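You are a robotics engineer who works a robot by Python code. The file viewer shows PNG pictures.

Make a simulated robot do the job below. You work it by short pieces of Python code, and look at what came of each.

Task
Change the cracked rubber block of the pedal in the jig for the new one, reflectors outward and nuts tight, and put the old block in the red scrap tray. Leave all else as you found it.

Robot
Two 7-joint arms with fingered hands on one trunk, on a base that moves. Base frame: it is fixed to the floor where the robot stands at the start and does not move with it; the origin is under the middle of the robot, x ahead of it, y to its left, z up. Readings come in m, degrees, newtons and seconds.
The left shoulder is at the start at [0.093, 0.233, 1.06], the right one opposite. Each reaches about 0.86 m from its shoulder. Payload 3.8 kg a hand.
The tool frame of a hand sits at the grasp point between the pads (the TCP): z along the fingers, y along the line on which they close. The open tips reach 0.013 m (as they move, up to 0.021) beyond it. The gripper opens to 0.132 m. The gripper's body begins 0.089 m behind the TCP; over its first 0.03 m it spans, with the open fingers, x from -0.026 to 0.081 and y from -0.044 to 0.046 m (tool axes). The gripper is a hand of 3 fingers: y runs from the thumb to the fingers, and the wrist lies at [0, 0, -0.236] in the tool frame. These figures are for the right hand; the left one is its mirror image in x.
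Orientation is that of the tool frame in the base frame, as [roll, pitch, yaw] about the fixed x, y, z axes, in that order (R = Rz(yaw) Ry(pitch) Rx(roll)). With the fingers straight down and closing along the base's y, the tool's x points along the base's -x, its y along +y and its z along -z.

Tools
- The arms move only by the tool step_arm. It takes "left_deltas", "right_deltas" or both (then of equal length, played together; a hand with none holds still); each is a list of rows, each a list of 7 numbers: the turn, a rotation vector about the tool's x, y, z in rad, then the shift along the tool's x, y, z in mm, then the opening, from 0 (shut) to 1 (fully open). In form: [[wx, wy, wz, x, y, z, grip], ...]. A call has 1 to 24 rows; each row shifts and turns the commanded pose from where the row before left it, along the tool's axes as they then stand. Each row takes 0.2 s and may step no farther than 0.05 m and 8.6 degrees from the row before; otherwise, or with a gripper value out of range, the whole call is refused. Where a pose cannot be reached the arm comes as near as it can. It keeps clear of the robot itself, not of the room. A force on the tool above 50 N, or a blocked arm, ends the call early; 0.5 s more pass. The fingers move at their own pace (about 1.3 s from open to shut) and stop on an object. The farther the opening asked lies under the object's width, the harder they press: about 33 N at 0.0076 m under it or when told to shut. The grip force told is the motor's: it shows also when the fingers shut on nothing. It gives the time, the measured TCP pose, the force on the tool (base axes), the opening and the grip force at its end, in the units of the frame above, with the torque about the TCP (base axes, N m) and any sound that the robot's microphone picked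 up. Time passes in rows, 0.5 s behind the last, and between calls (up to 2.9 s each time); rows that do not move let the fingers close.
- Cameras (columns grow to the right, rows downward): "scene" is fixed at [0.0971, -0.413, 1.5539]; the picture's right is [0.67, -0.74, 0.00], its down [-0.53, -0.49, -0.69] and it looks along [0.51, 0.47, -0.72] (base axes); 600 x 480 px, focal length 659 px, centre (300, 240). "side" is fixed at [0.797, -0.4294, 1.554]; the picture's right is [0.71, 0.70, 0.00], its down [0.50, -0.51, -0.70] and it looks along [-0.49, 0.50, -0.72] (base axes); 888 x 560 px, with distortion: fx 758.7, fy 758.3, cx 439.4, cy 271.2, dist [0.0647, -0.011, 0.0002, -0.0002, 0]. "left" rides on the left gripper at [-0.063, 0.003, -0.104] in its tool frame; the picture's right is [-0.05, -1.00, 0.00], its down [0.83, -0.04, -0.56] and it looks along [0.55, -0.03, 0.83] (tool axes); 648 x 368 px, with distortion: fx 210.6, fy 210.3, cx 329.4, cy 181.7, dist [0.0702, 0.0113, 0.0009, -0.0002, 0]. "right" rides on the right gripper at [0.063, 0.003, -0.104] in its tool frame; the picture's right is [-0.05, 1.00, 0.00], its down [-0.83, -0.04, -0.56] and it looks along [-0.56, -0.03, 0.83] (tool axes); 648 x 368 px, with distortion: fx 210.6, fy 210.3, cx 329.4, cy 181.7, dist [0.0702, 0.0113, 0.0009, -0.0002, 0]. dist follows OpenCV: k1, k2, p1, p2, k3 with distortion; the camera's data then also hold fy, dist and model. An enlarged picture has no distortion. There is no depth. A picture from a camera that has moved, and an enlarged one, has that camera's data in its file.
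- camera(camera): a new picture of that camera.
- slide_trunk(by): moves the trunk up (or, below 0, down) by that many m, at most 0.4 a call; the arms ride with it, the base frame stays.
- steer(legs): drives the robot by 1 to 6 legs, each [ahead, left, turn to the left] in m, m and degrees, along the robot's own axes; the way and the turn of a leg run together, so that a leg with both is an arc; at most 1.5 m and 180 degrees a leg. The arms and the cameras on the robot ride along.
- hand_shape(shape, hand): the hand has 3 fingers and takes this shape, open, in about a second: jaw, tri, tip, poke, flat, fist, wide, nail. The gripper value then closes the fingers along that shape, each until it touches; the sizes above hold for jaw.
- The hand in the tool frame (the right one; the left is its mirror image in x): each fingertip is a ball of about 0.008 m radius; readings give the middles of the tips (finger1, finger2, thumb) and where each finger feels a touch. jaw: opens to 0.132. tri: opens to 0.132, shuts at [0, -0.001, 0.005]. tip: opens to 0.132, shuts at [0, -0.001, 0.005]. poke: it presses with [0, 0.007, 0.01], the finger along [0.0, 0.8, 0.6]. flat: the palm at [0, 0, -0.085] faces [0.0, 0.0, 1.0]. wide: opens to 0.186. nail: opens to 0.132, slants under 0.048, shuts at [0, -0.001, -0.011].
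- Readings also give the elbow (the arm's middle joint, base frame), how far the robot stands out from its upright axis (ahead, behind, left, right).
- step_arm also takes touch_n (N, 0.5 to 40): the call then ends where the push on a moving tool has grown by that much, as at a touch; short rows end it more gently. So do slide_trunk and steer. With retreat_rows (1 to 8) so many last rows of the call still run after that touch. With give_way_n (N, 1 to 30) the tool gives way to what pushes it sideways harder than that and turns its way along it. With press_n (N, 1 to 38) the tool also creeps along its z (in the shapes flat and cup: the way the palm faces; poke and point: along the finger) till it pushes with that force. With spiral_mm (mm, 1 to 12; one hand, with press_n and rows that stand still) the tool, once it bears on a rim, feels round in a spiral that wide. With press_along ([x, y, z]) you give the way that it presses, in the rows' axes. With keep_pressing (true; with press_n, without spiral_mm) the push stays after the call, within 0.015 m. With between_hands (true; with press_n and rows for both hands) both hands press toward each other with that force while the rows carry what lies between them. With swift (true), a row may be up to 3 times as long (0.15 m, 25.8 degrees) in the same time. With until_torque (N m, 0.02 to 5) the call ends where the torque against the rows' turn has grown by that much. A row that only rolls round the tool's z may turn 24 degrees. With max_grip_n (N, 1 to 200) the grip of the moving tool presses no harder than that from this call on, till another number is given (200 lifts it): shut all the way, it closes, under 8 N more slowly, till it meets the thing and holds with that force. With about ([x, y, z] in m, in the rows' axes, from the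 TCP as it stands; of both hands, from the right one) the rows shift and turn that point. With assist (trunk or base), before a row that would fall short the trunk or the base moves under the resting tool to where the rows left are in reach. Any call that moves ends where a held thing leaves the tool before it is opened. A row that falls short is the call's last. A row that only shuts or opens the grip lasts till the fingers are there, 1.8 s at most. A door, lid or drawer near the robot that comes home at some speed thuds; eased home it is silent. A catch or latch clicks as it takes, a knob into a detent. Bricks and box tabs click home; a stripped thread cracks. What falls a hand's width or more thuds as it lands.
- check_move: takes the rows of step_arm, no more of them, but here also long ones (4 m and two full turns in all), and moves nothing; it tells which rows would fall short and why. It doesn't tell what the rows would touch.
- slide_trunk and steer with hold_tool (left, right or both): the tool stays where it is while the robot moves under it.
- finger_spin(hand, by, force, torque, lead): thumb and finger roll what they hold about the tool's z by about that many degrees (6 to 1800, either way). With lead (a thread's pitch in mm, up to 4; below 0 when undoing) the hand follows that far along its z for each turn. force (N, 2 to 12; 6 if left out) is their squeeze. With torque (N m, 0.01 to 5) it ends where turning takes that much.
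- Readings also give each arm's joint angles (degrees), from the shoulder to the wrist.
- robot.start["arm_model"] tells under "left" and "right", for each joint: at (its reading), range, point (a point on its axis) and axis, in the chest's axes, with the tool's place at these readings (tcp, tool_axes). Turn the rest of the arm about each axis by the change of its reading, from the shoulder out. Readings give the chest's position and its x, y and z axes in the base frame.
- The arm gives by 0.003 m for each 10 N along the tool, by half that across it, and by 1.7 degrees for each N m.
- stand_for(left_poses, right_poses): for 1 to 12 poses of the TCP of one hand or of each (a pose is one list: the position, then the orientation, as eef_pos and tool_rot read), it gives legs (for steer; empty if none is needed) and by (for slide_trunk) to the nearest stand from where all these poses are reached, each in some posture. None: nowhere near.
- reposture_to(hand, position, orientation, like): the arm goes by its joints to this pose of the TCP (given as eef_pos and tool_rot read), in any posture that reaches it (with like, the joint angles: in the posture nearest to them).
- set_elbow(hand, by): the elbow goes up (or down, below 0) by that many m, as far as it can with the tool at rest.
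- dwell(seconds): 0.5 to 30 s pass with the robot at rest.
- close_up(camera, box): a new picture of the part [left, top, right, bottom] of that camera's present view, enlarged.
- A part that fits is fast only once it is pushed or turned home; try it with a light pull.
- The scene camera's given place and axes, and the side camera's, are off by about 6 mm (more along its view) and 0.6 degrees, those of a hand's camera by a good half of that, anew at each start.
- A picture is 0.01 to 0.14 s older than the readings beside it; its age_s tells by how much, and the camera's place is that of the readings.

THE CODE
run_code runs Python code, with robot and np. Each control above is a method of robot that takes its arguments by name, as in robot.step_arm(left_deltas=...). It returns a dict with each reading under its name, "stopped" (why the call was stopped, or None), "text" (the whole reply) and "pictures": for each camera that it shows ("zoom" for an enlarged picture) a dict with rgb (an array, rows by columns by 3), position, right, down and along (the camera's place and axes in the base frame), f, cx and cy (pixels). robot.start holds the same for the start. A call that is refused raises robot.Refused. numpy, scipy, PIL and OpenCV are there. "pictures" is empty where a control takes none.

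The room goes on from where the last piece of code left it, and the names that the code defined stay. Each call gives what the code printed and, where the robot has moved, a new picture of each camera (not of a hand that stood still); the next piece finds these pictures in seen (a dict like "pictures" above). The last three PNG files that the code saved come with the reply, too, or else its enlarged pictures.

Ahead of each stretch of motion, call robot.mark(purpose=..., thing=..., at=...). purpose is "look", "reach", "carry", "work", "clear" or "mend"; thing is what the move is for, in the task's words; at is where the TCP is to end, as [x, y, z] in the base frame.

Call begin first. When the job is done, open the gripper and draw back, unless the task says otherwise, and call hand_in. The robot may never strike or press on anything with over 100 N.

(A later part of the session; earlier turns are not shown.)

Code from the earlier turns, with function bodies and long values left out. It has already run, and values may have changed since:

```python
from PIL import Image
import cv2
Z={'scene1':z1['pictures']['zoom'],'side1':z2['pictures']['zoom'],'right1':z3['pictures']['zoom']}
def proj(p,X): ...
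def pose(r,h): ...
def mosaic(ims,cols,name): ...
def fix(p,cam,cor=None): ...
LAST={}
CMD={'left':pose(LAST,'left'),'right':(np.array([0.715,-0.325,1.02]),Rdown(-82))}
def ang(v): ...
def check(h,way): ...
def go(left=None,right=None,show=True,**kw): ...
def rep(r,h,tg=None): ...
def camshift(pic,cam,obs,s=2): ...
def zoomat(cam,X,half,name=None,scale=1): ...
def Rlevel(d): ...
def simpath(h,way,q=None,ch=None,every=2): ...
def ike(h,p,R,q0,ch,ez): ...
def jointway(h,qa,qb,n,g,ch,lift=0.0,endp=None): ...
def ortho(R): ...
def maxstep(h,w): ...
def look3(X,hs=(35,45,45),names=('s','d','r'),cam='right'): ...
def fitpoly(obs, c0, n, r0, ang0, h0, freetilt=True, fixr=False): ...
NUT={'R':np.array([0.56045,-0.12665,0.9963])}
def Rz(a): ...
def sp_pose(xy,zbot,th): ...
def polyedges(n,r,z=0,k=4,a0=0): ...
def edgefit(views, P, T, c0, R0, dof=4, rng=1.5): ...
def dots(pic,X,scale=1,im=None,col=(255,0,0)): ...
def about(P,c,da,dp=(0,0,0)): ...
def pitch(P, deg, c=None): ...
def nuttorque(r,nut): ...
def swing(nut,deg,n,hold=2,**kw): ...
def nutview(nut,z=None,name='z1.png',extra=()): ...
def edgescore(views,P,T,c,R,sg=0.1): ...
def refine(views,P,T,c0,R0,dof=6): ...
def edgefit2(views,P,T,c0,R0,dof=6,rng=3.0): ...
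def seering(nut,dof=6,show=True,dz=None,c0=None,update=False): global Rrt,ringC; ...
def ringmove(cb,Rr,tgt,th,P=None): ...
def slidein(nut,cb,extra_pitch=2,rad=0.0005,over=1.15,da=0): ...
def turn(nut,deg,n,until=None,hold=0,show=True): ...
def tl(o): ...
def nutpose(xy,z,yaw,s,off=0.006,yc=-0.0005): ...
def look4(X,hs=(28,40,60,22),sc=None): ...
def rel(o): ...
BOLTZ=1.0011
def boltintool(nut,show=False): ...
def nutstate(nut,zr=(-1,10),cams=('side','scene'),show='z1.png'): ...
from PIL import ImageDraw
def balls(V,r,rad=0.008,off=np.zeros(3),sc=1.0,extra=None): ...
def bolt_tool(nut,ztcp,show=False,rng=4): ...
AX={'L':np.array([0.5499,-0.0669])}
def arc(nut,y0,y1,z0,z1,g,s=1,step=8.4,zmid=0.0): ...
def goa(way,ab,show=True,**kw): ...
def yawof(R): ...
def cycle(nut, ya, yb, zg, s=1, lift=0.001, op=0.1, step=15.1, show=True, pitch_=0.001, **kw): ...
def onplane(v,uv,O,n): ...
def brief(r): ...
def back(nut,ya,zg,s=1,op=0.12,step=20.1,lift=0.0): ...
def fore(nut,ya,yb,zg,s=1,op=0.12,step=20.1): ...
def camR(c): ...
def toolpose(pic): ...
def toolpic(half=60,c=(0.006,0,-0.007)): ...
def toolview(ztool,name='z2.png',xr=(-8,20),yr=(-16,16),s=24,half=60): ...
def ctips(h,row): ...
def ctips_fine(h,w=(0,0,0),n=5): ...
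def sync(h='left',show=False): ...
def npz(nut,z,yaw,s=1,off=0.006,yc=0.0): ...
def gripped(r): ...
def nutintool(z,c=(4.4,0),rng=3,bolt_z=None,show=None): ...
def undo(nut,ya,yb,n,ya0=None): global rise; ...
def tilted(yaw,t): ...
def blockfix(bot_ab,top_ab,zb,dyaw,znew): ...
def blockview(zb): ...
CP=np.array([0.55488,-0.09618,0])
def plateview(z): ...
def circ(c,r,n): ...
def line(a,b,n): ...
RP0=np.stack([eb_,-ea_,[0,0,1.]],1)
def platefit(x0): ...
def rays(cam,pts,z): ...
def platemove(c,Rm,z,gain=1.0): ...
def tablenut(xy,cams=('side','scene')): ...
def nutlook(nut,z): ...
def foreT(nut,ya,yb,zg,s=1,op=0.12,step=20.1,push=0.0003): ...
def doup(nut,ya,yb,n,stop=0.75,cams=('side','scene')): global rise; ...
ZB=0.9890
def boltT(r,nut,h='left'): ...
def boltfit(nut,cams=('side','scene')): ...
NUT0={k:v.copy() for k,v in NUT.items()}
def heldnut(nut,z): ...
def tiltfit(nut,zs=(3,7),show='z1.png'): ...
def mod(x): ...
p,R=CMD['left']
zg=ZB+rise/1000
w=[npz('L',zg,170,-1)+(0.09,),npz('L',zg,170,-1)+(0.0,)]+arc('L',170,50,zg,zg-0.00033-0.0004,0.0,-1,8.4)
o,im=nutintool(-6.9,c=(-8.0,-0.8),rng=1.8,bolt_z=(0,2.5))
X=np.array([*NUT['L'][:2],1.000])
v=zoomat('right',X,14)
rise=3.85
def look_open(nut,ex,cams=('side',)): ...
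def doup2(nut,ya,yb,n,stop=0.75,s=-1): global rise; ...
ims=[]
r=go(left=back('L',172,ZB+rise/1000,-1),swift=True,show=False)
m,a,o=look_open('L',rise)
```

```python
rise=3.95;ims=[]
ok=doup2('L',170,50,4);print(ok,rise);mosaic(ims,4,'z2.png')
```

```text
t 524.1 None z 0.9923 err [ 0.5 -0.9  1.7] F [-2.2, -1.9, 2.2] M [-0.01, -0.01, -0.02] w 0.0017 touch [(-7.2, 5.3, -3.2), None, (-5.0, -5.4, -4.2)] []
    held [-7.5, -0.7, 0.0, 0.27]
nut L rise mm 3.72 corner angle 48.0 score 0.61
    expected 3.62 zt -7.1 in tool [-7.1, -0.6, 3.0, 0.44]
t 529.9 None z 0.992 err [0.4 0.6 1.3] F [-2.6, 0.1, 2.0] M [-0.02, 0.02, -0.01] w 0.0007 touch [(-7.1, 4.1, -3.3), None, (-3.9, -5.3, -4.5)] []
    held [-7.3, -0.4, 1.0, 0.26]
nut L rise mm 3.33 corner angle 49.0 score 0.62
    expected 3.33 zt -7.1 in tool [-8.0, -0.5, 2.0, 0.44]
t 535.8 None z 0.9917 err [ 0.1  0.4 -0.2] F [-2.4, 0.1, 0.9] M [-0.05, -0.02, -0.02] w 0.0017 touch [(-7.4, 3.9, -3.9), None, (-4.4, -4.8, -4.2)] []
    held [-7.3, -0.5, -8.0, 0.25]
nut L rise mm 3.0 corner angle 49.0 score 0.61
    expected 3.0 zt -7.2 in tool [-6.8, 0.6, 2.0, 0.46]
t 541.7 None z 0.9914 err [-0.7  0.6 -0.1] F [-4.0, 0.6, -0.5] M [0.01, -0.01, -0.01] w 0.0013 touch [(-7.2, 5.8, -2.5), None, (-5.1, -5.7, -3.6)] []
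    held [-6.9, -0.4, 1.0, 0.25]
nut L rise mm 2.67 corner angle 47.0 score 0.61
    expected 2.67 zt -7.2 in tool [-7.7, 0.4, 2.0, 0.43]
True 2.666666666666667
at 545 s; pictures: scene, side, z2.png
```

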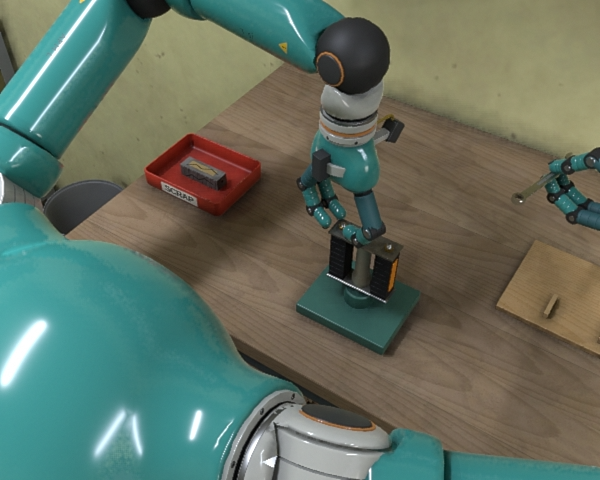

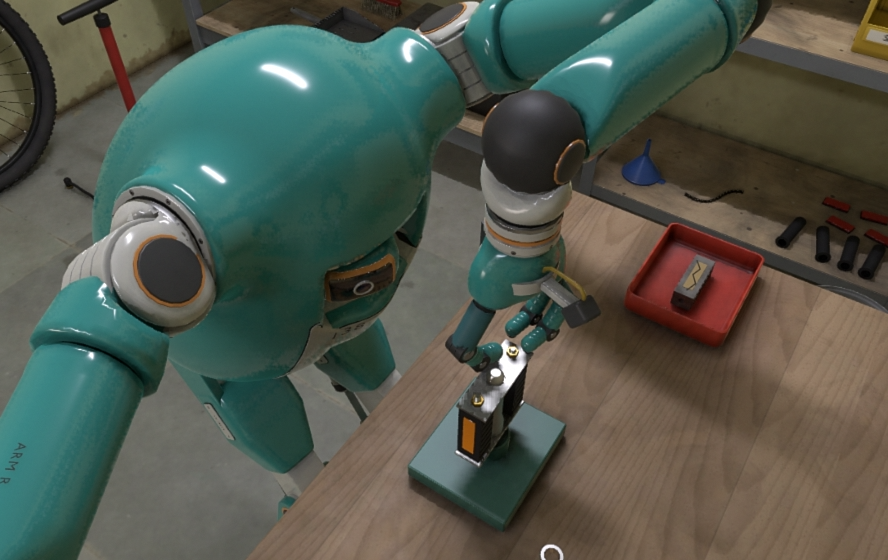

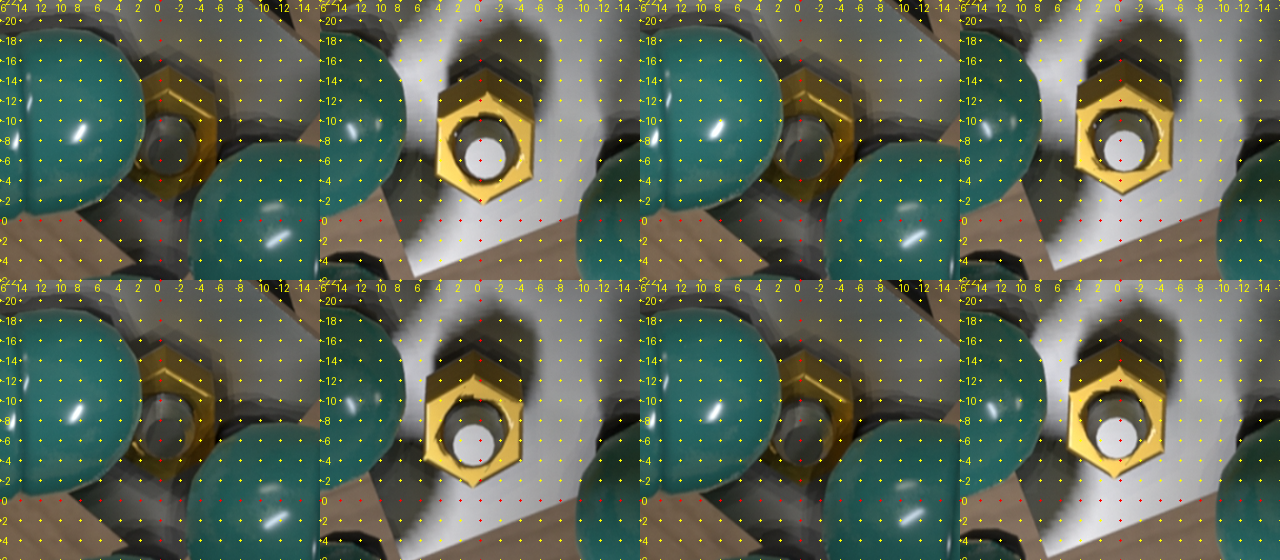

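```python
AX['L']=AX['L']+np.array([-0.0003,0.0003]);ims=[]
ok=doup2('L',170,50,5);print(ok,rise);mosaic(ims,4,'z2.png');boltfit('L',('side',))
```

```text
t 547.2 None z 0.991 err [-0.6 -0.1  0.1] F [-1.7, 1.6, -0.1] M [0.01, 0.04, -0.02] w 0.0006 touch [(-6.5, 5.4, -2.4), None, (-4.5, -5.5, -3.6)] []
    held [-7.0, -0.3, 0.0, 0.24]
nut L rise mm 2.33 corner angle 48.0 score 0.62
    expected 2.33 zt -7.1 in tool [-8.5, 0.2, 2.0, 0.43]
t 553.1 None z 0.9907 err [-0.2  0.8  0.7] F [-2.8, -0.3, 0.6] M [-0.01, -0.04, 0.01] w 0.0005 touch [(-6.5, 5.8, -3.0), None, (-5.1, -4.7, -3.4)] []
    held [-8.0, -0.2, -1.0, 0.26]
nut L rise mm 2.05 corner angle 47.0 score 0.59
    expected 2.0 zt -7.0 in tool [-8.5, -0.0, 1.0, 0.44]
t 558.4 None z 0.9904 err [-0.2 -0.1 -0.5] F [-0.9, 2.2, 0.3] M [0.01, 0.0, 0.0] w 0.0006 touch [(-7.4, 5.1, -3.4), None, (-4.8, -4.6, -3.5)] []
    held [-7.1, -0.4, 3.0, 0.23]
nut L rise mm 1.64 corner angle 49.0 score 0.61
    expected 1.69 zt -6.9 in tool [-10.2, -0.7, 1.0, 0.43]
False 1.666666666666666
bolt L shift [-0.01 -0.01] 0.56
at 561 s; pictures: scene, side, z2.png
```

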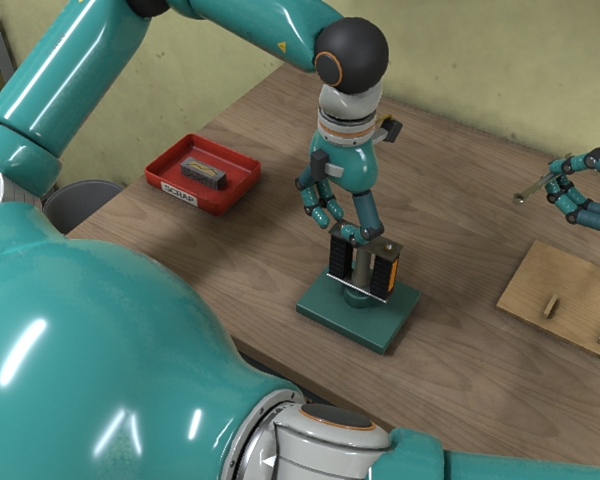

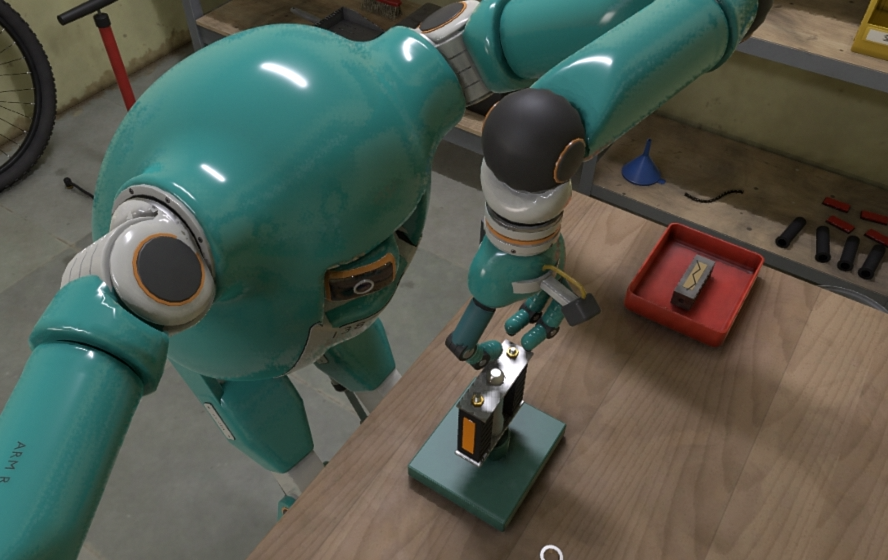

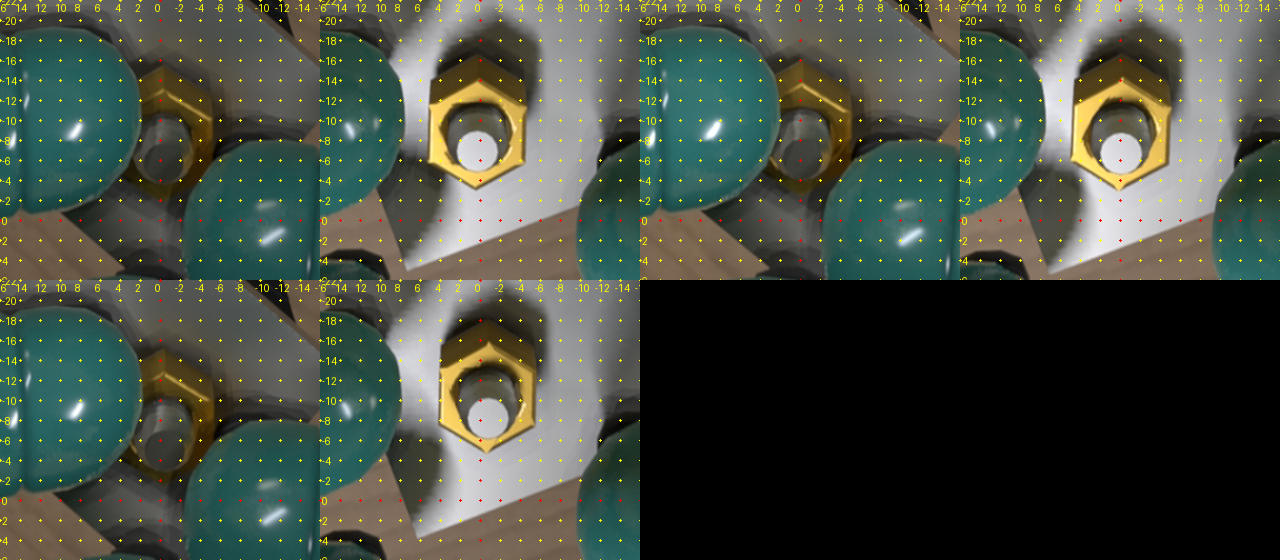

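```python
ims=[];m,a,o=look_open('L',rise);print(pose(LAST,'left')[0]-CMD['left'][0], CMD['left'][0]-npz('L',ZB+rise/1000,170,-1)[0])
def foreC(nut,ya,yb,zg,s,o,op=0.12,step=20.1,push=0.0003,k=0.7):
    p,R=CMD['left'];tgt=p+R@np.array([(o[0]+7.7),(o[1]+0.5),0])/1000
    d=(tgt-npz(nut,zg,ya,s)[0])*k;d[2]=0
    w=foreT(nut,ya,yb,zg,s,op,step,push);n=len(w)
    return [(q+d*max(0,1-max(0,i-1)/3),S,g) for i,(q,S,g) in enumerate(w)],d
print(foreC('L',170,50,ZB+rise/1000,-1,o)[1])
```

```text
nut L rise mm 1.62 corner angle 49.0 score 0.61
    expected 1.67 zt -6.9 in tool [-10.2, -0.7, 1.0, 0.43]
[-0.0005  0.0001  0.0001] [-0.0002 -0.0003  0.0002]
[ 0.0016 -0.0007  0.    ]
at 561 s; pictures: 2182_zoom.png, 2184_zoom.png, 2186_zoom.png
```

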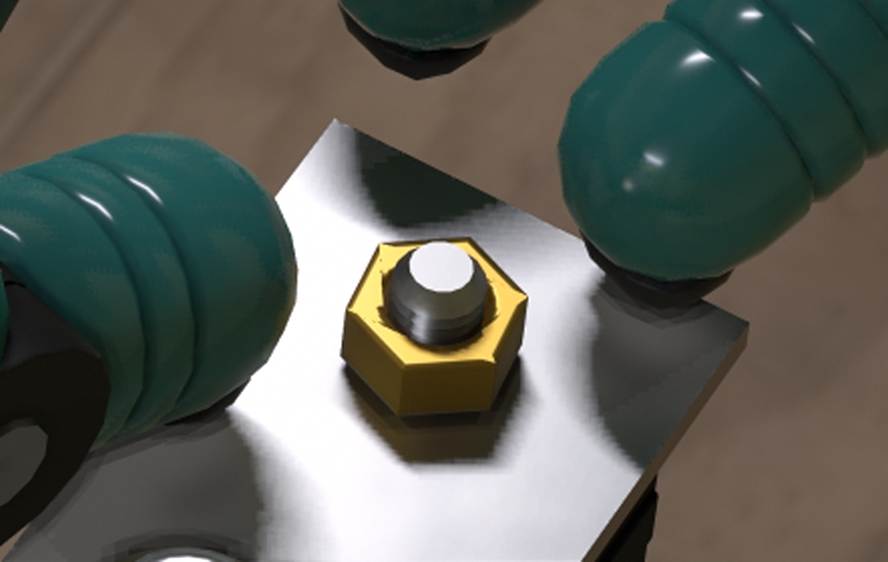

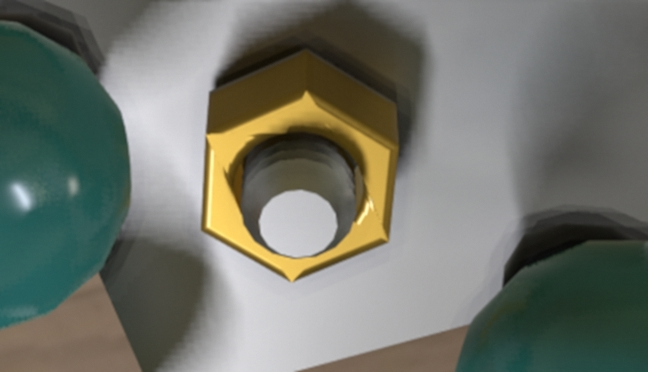

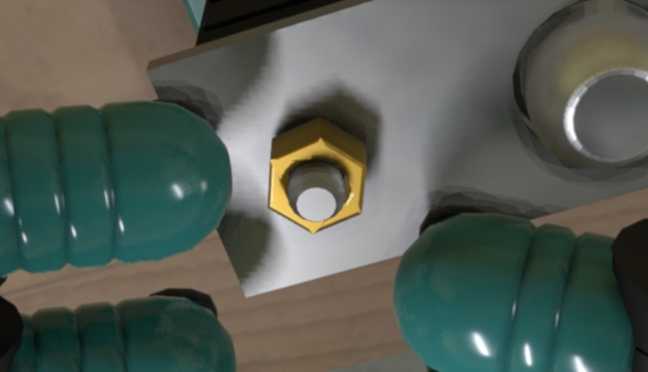

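```python
OO=o
def doup3(nut,ya,yb,n,stop=0.75,s=-1):
    global rise,OO
    for k in range(n):
        w,d=foreC(nut,ya,yb,ZB+rise/1000,s,OO)
        r=go(left=w,swift=True,show=False);brief(r);sync()
        o,im=nutintool(-6.9,c=(-7.6,-0.6),rng=1.5);print('    held',o,'corr',np.round(d*1000,1))
        ims.append(toolview(-6.9,None,xr=(-22,6),s=10))
        if r['stopped']: return False
        ex=rise-abs(yb-ya)/360
        r=go(left=back(nut,ya,ZB+ex/1000,s,lift=max(0,0.001-ex/2000)),swift=True,show=False);sync()
        m,a,OO=look_open(nut,ex)
        rise=0.5*(m+ex) if abs(m-ex)<0.25 else m
        if r['stopped'] or abs(m-ex)>0.3 or abs(OO[2]-3)>12: return False
        if rise<stop: return True
    return True
ims=[];ok=doup3('L',170,50,3);print(ok,rise);mosaic(ims,4,'z2.png');boltfit('L',('side',))
```

```text
t 564.1 None z 0.99 err [0.4 0.3 0.7] F [-0.8, 0.1, 0.7] M [0.0, -0.03, -0.05] w 0.0012 touch [(-6.8, 4.9, -2.9), None, (-5.1, -5.7, -4.7)] []
    held [-6.8, -0.6, -1.0, 0.25] corr [ 1.6 -0.7  0. ]
nut L rise mm 1.33 corner angle 49.0 score 0.64
    expected 1.33 zt -6.8 in tool [-8.1, -0.5, 1.0, 0.43]
t 569.7 None z 0.9897 err [ 1.6 -0.3 -0.3] F [-1.2, 2.2, 1.8] M [0.01, -0.02, 0.03] w 0.0018 touch [(-7.6, 5.8, -3.0), None, (-4.4, -5.0, -4.2)] []
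    held [-7.3, -0.8, 1.0, 0.24] corr [ 0.1 -0.3  0. ]
nut L rise mm 1.1 corner angle 48.0 score 0.64
    expected 1.0 zt -6.5 in tool [-8.1, 0.6, 2.0, 0.43]
t 575.5 None z 0.9894 err [0.8 0.4 1.5] F [-1.0, 3.0, 3.8] M [-0.02, 0.03, 0.01] w 0.0016 touch [(-7.5, 4.6, -2.8), None, (-3.8, -5.0, -4.2)] []
    held [-8.0, -0.5, -3.0, 0.26] corr [0.2 0.6 0. ]
nut L rise mm 0.72 corner angle 51.0 score 0.63
    expected 0.72 zt -6.5 in tool [-7.9, -0.6, 0.0, 0.45]
True 0.7166666666666661
bolt L shift [ 0.02 -0.01] 0.59
at 579 s; pictures: scene, side, z2.png
```

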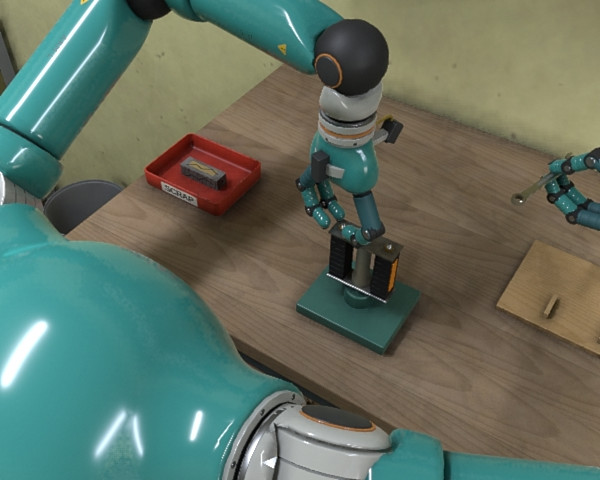

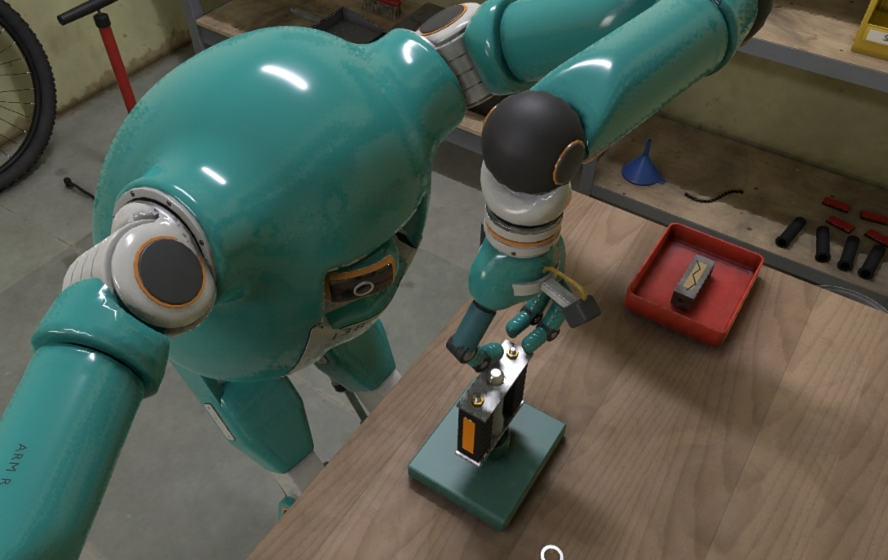

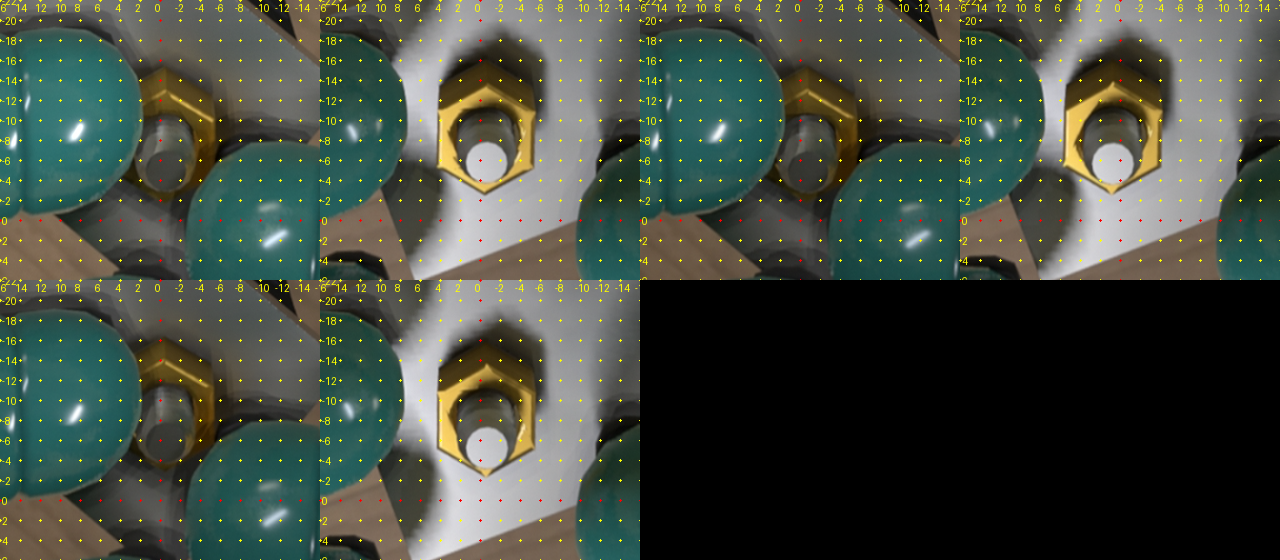

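```python
def slowstroke(nut,ya,yb,zg,o,tq=0.06,step=8.4):
    w,d=foreC(nut,ya,yb,zg,-1,o,step=step,push=0.0);w=w+[w[-1]]*2
    r=goa(w,[-0.006,0,0],show=False,until_torque=tq);brief(r);sync()
    o,im=nutintool(-6.9,c=(-7.6,-0.6),rng=1.5);print('yaw',round(yawof(CMD['left'][1]),1),'held',o,'corr',np.round(d*1000,1),'boltT',round(boltT(r,nut),3),r.get('left_mean force'))
    ims.append(toolview(-6.9,None,xr=(-22,6),s=14));return r,o
ims=[]
r,o=slowstroke('L',171,51,ZB+0.0007,OO)
if r['stopped'] is None and o[2]>-8:
    ex=rise-1/3
    r=go(left=back('L',171,ZB+ex/1000,-1,lift=0.0007),swift=True,show=False);sync()
    m,a,OO=look_open('L',ex);rise=0.5*(m+ex)
mosaic(ims,2,'z2.png')
```

```text
t 583.5 None z 0.9894 err [-0.  -0.2 -0.2] F [-2.9, 0.3, 2.2] M [-0.02, -0.02, 0.07] w 0.0015 touch [(-7.5, 6.7, -3.0), None, (-3.3, -5.5, -3.0)] []
yaw 51.0 held [-7.4, -0.4, -5.0, 0.24] corr [-0.  -0.3  0. ] boltT 0.08 [-2.38, 0.0, 2.72]
nut L rise mm 0.58 corner angle 56.0 score 0.63
    expected 0.38 zt -6.4 in tool [-7.0, -0.0, -6.0, 0.45]
at 586 s; pictures: scene, side, z2.png
```

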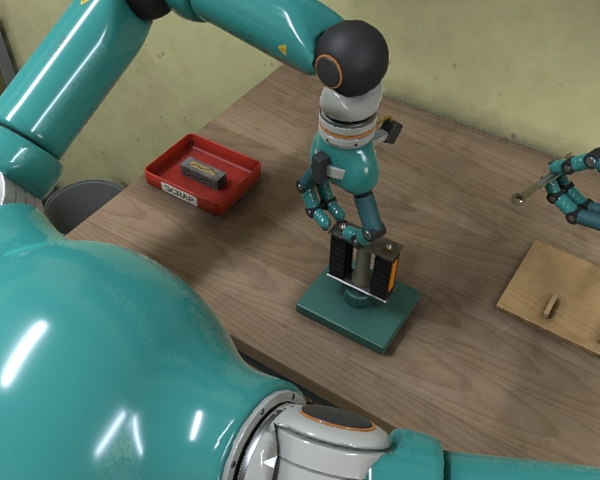

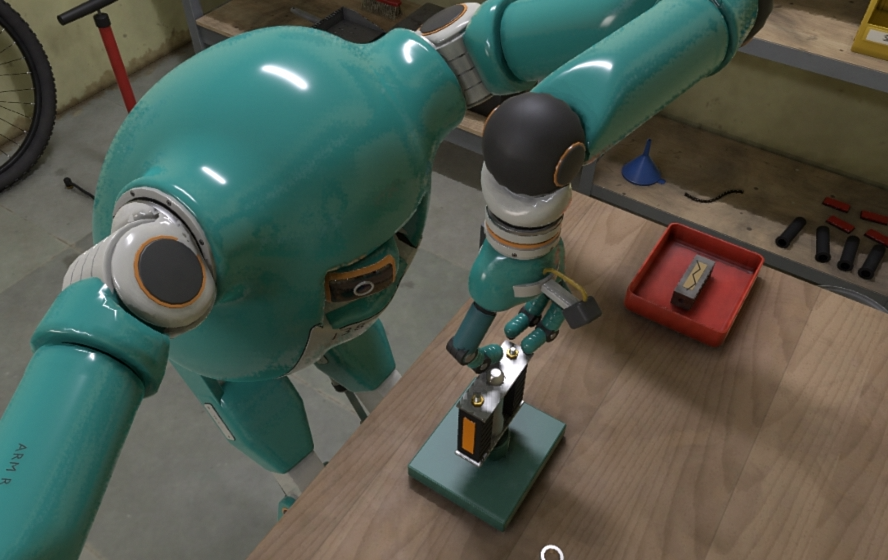

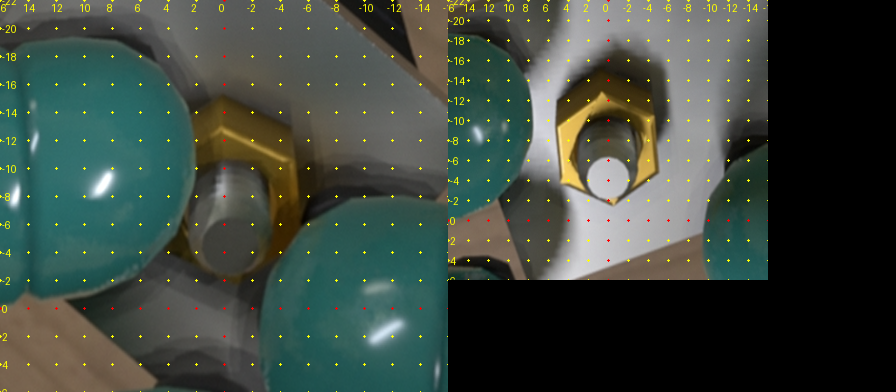

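```python
print(nutstate('L',zr=(-0.6,1.4),cams=('side',),show='z1.png'))
print(nutstate('R',zr=(-0.6,1.4),cams=('side',),show=None),nutstate('R',zr=(-0.6,1.4),cams=('scene',),show=None))
vv=[]
for n_ in 'LR':
    X=np.array([*NUT[n_][:2],0.994])
    v=zoomat('right',X,14);vv.append(Image.fromarray(v['rgb']).rotate(-90,expand=True).resize((736,1296),Image.LANCZOS).crop((0,248,736,1048)))
mosaic(vv,2,'z3.png')
print(NUT,NUT0,boltfit('R')[0])
```

```text
nut L rise mm 0.6 corner angle 56.0 score 0.63
(np.float64(0.6000000000000001), np.float64(56.0))
nut R rise mm -0.75 corner angle 44.0 score 0.4
nut R rise mm 0.15 corner angle 46.0 score 0.32
(np.float64(-0.75), np.float64(44.0)) (np.float64(0.15000000000000002), np.float64(46.0))
bolt R shift [-0.01 -0.01] 0.46
{'R': array([ 0.5612, -0.1263,  0.9963]), 'L': array([ 0.5498, -0.0656,  0.9961])} {'R': array([ 0.5605, -0.1267,  0.9963]), 'L': array([ 0.5493, -0.0657,  0.9961])} [ 0.5612 -0.1263]
at 586 s; pictures: z1.png, z3.png
```

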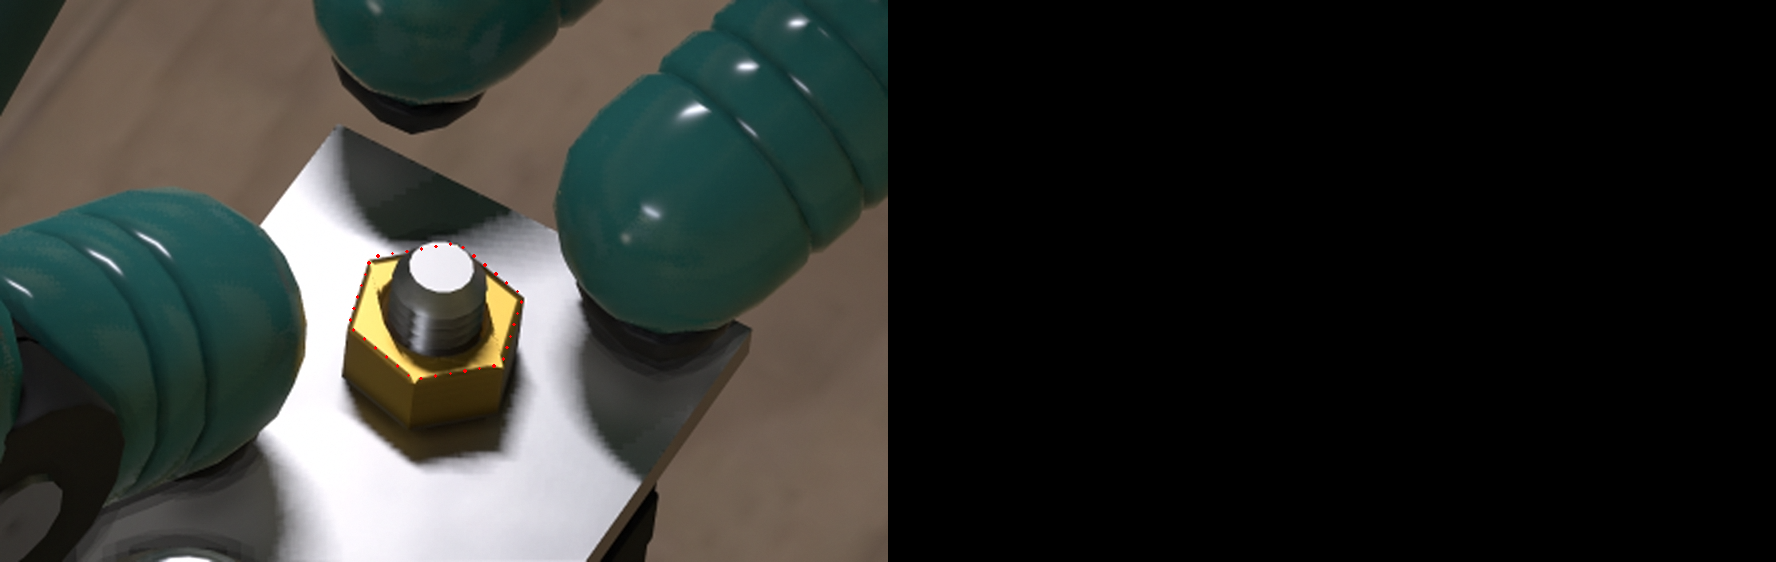

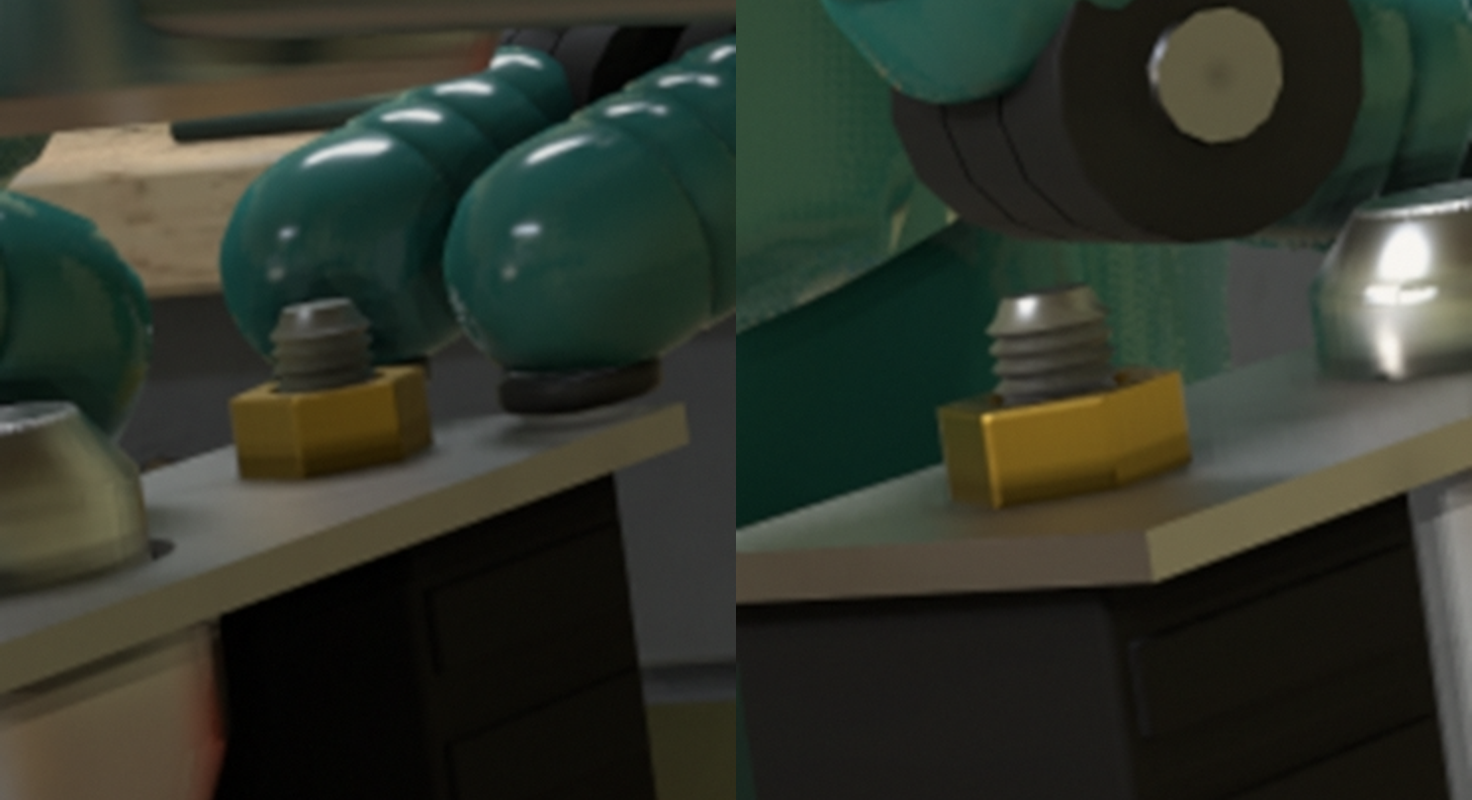

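```python
def ispic(x): return isinstance(x,dict) and 'rgb' in x and 'position' in x
found=[]
def scan(name,x,depth=0):
    if ispic(x): found.append((name,x))
    elif depth<2 and isinstance(x,dict):
        for k_,y in x.items(): scan(f'{name}[{k_!r}]',y,depth+1)
    elif depth<2 and isinstance(x,(list,tuple)) and len(x)<30:
        for k_,y in enumerate(x): scan(f'{name}[{k_}]',y,depth+1)
for k_,x_ in list(globals().items()):
    if k_ not in('found','x_','seen'): scan(k_,x_)
for name,pic in found:
    try:
        uv=proj(pic,np.array([NUT0['L'],NUT0['R']]));H,Wd=pic['rgb'].shape[:2]
        vis=[(0<u<Wd and 0<v_<H) for u,v_ in uv]
        if any(vis) and pic['f']>1500: print(name,np.round(pic['position'],2),round(pic['f']),vis)
    except Exception as e: print(name,e)
```

```text
v [ 0.83 -0.33  1.04] 3107 [np.False_, np.True_]
z1['pictures']['zoom'] [ 0.1  -0.41  1.55] 2638 [np.True_, np.True_]
z2['pictures']['zoom'] [ 0.8  -0.43  1.55] 2858 [np.True_, np.True_]
Z['scene1'] [ 0.1  -0.41  1.55] 2638 [np.True_, np.True_]
Z['side1'] [ 0.8  -0.43  1.55] 2858 [np.True_, np.True_]
Z['s_jig'] [ 0.1  -0.41  1.55] 2261 [np.True_, np.True_]
Z['d_jig'] [ 0.8  -0.43  1.55] 2050 [np.True_, np.True_]
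Z['nutR_d'] [ 0.8  -0.43  1.55] 10713 [np.False_, np.True_]
Z['nutR_s'] [ 0.1  -0.41  1.55] 5652 [np.True_, np.True_]
Z['d10'] [ 0.8  -0.43  1.55] 2393 [np.False_, np.True_]
Z['ped_d'] [ 0.8  -0.43  1.55] 5032 [np.True_, np.True_]
Z['ped_s'] [ 0.1  -0.41  1.55] 4654 [np.True_, np.True_]
Z['ped_d2'] [ 0.8  -0.43  1.55] 8542 [np.True_, np.False_]
Z['ped_s2'] [ 0.1  -0.41  1.55] 9891 [np.True_, np.False_]
S [ 0.1  -0.41  1.55] 2638 [np.True_, np.True_]
D [ 0.8  -0.43  1.55] 2858 [np.True_, np.True_]
q [-0.07  0.   -0.11] 2842 [np.True_, np.True_]
V['scene'] [ 0.09 -0.41  1.56] 7034 [np.True_, np.False_]
FS [ 0.09 -0.41  1.56] 9891 [np.True_, np.False_]
FD [ 0.8  -0.43  1.55] 8542 [np.True_, np.False_]
FR [ 0.68 -0.27  1.02] 1961 [np.False_, np.True_]
ro[0][0] [ 0.09 -0.41  1.56] 10550 [np.False_, np.True_]
ro[1][0] [ 0.8  -0.43  1.55] 11250 [np.False_, np.True_]
no[0][0] [ 0.09 -0.41  1.56] 9891 [np.True_, np.False_]
no[1][0] [ 0.8  -0.43  1.55] 8542 [np.True_, np.False_]
REF['side'] [ 0.8  -0.43  1.55] 5443 [np.True_, np.True_]
REF['scene'] [ 0.1  -0.41  1.55] 4110 [np.True_, np.True_]
VB['side'] [ 0.8  -0.43  1.55] 7493 [np.False_, np.True_]
VB['scene'] [ 0.1  -0.41  1.55] 7034 [np.False_, np.True_]
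sv [ 0.8  -0.43  1.55] 7493 [np.False_, np.True_]
cv_ [ 0.09 -0.41  1.56] 7065 [np.False_, np.True_]
VT['side'] [ 0.8  -0.43  1.55] 7490 [np.True_, np.False_]
vr [ 0.83 -0.33  1.04] 3107 [np.True_, np.False_]
vs [ 0.8  -0.43  1.55] 11882 [np.True_, np.False_]
at 586 s; pictures: none, as the robot has not moved
```

```python
def crop_at(pic,cam,xy,s=50,half=9):
    v=fix(pic,cam) if not np.allclose(pic['position'],fix(pic,cam)['position']) or True else pic
    c=np.array([xy[0],xy[1],BOLTZ]);d=c-v['position'];d/=np.linalg.norm(d)
    e1=np.cross(d,[0,0,1.]);e1/=np.linalg.norm(e1);e2=np.cross(d,e1)
    U,V_=np.meshgrid(np.arange(-half+2,half-2,1/s),np.arange(-3,2*half-5,1/s))
    Wd=c+(U.ravel()[:,None]*e1+V_.ravel()[:,None]*e2)/1000
    uv=proj(v,Wd).astype(np.float32)
    im=Image.fromarray(cv2.remap(v['rgb'],uv[:,0].reshape(U.shape)-0.5,uv[:,1].reshape(U.shape)-0.5,cv2.INTER_CUBIC));dr=ImageDraw.Draw(im)
    for y in range(-3,2*half-5):
        dr.line([(0,(y+3)*s),(12,(y+3)*s)],fill=(255,0,0));dr.text((14,(y+3)*s-5),str(y),fill=(255,0,0))
        for x in range(0,2*half-4): dr.point([(x*s,(y+3)*s),(x*s+1,(y+3)*s)],fill=(255,0,0))
    print(cam,'vertical factor',round(np.sqrt(1-d[2]**2),3))
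    return im
now=zoomat('side',NUT['L']+[0,0,0.002],30)
mosaic([crop_at(Z['ped_d2'],'side',NUT0['L'][:2]),crop_at(now,'side',NUT['L'][:2])],2,'z1.png')
mosaic([crop_at(Z['nutR_d'],'side',NUT0['R'][:2]),crop_at(zoomat('side',NUT['R']+[0,0,0.002],30),'side',NUT['R'][:2])],2,'z2.png')
```

```text
side vertical factor 0.622
side vertical factor 0.622
side vertical factor 0.569
side vertical factor 0.569
at 586 s; pictures: z1.png, z2.png
```

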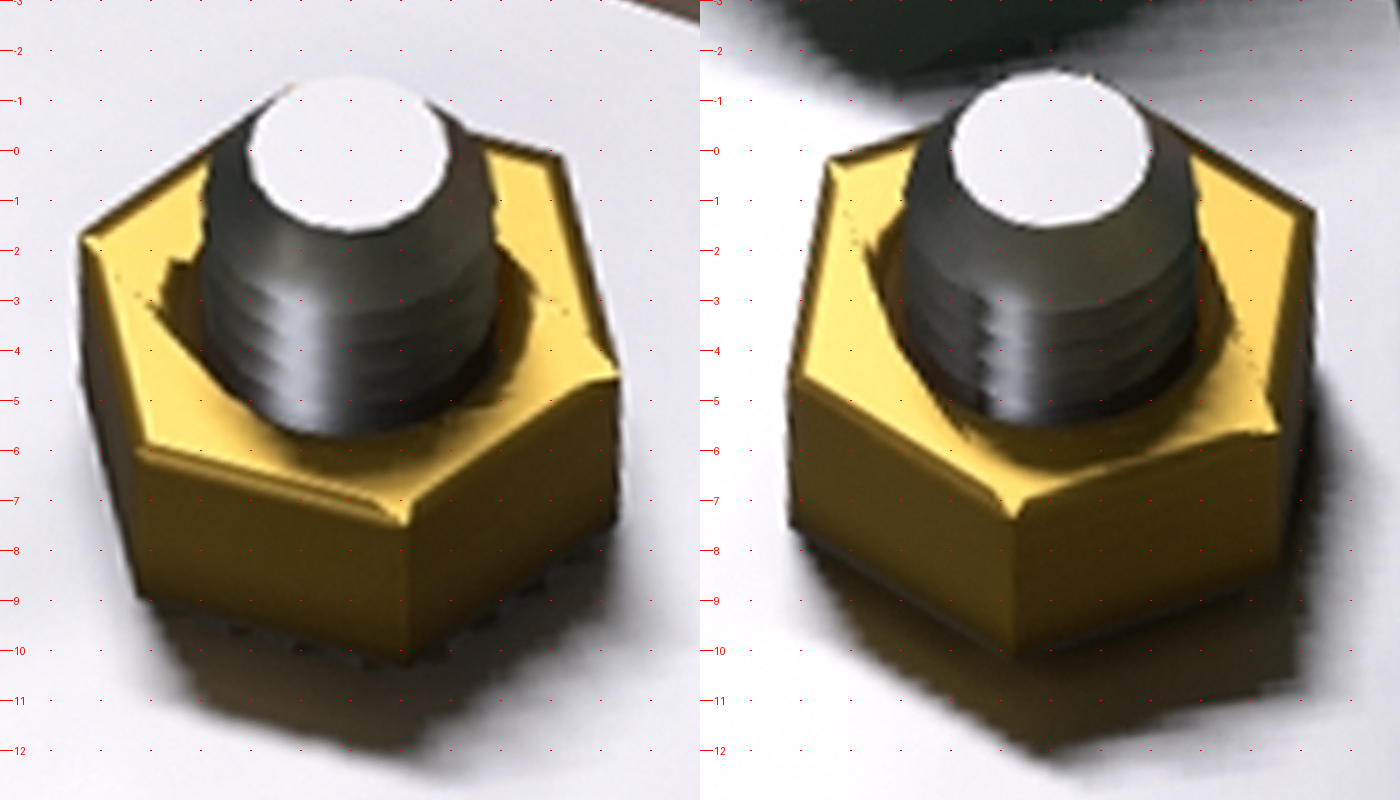

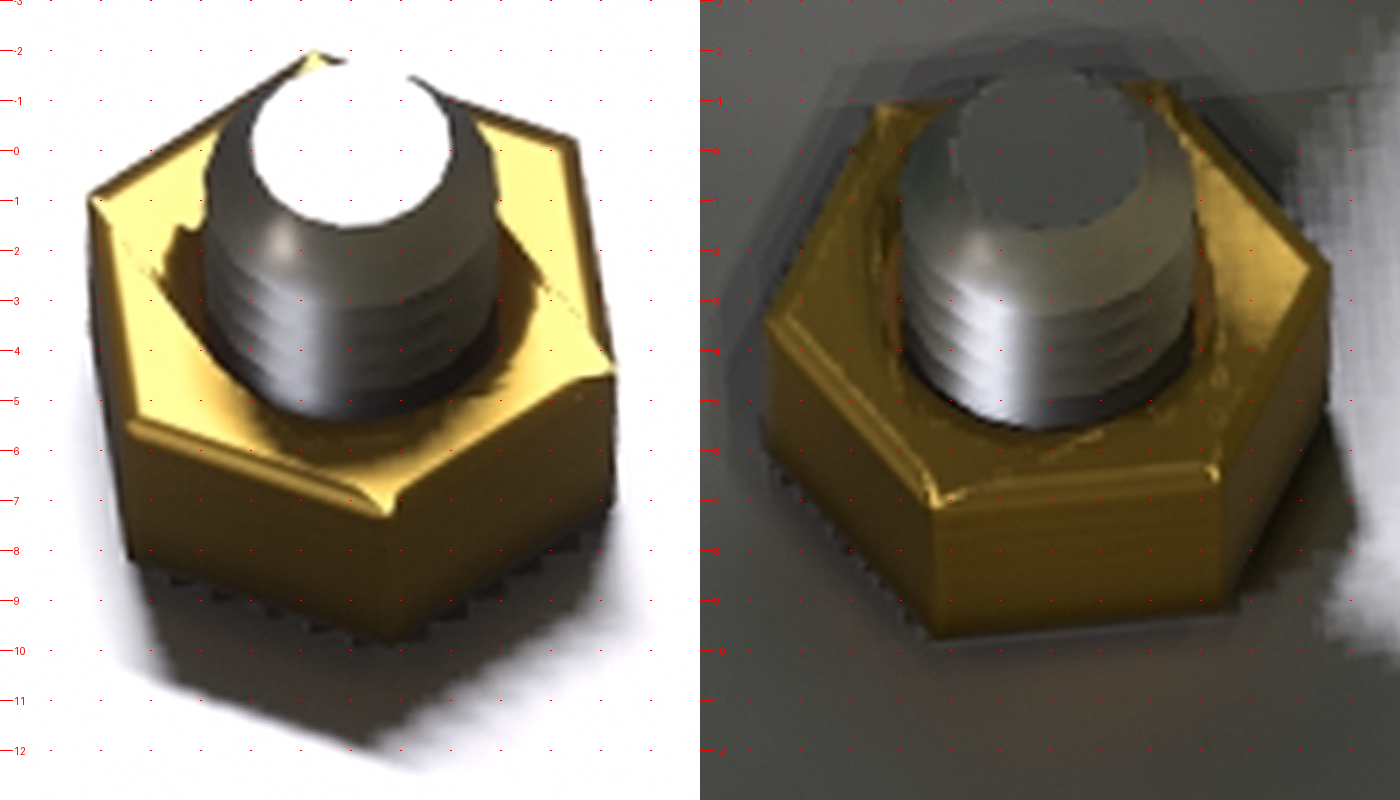

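```python
print(CP,RP0)
c,Rm=platefit([0,0,0,0,0,0])
vv=[]
for n_ in 'LR':
    X=np.array([*NUT[n_][:2],0.990])
    v=zoomat('right',X,30);vv.append(Image.fromarray(v['rgb']).rotate(-90,expand=True).resize((736,1296),Image.LANCZOS).crop((0,248,736,1048)))
mosaic(vv,2,'z3.png')
Image.fromarray(zoomat('scene',np.array([0.555,-0.096,0.975]),50)['rgb']).resize((1200,960),Image.LANCZOS).save('z2.png')
```

```text
[ 0.5549 -0.0962  0.    ] [[-0.1805 -0.9836  0.    ]
 [ 0.9836 -0.1805  0.    ]
 [ 0.     -0.      1.    ]]
plate b,-a,z [0. 0. 0.] rot(roll about long axis,pitch,yaw) [0. 0. 0.] -0.019999999999999997
at 586 s; pictures: z3.png, z2.png
```

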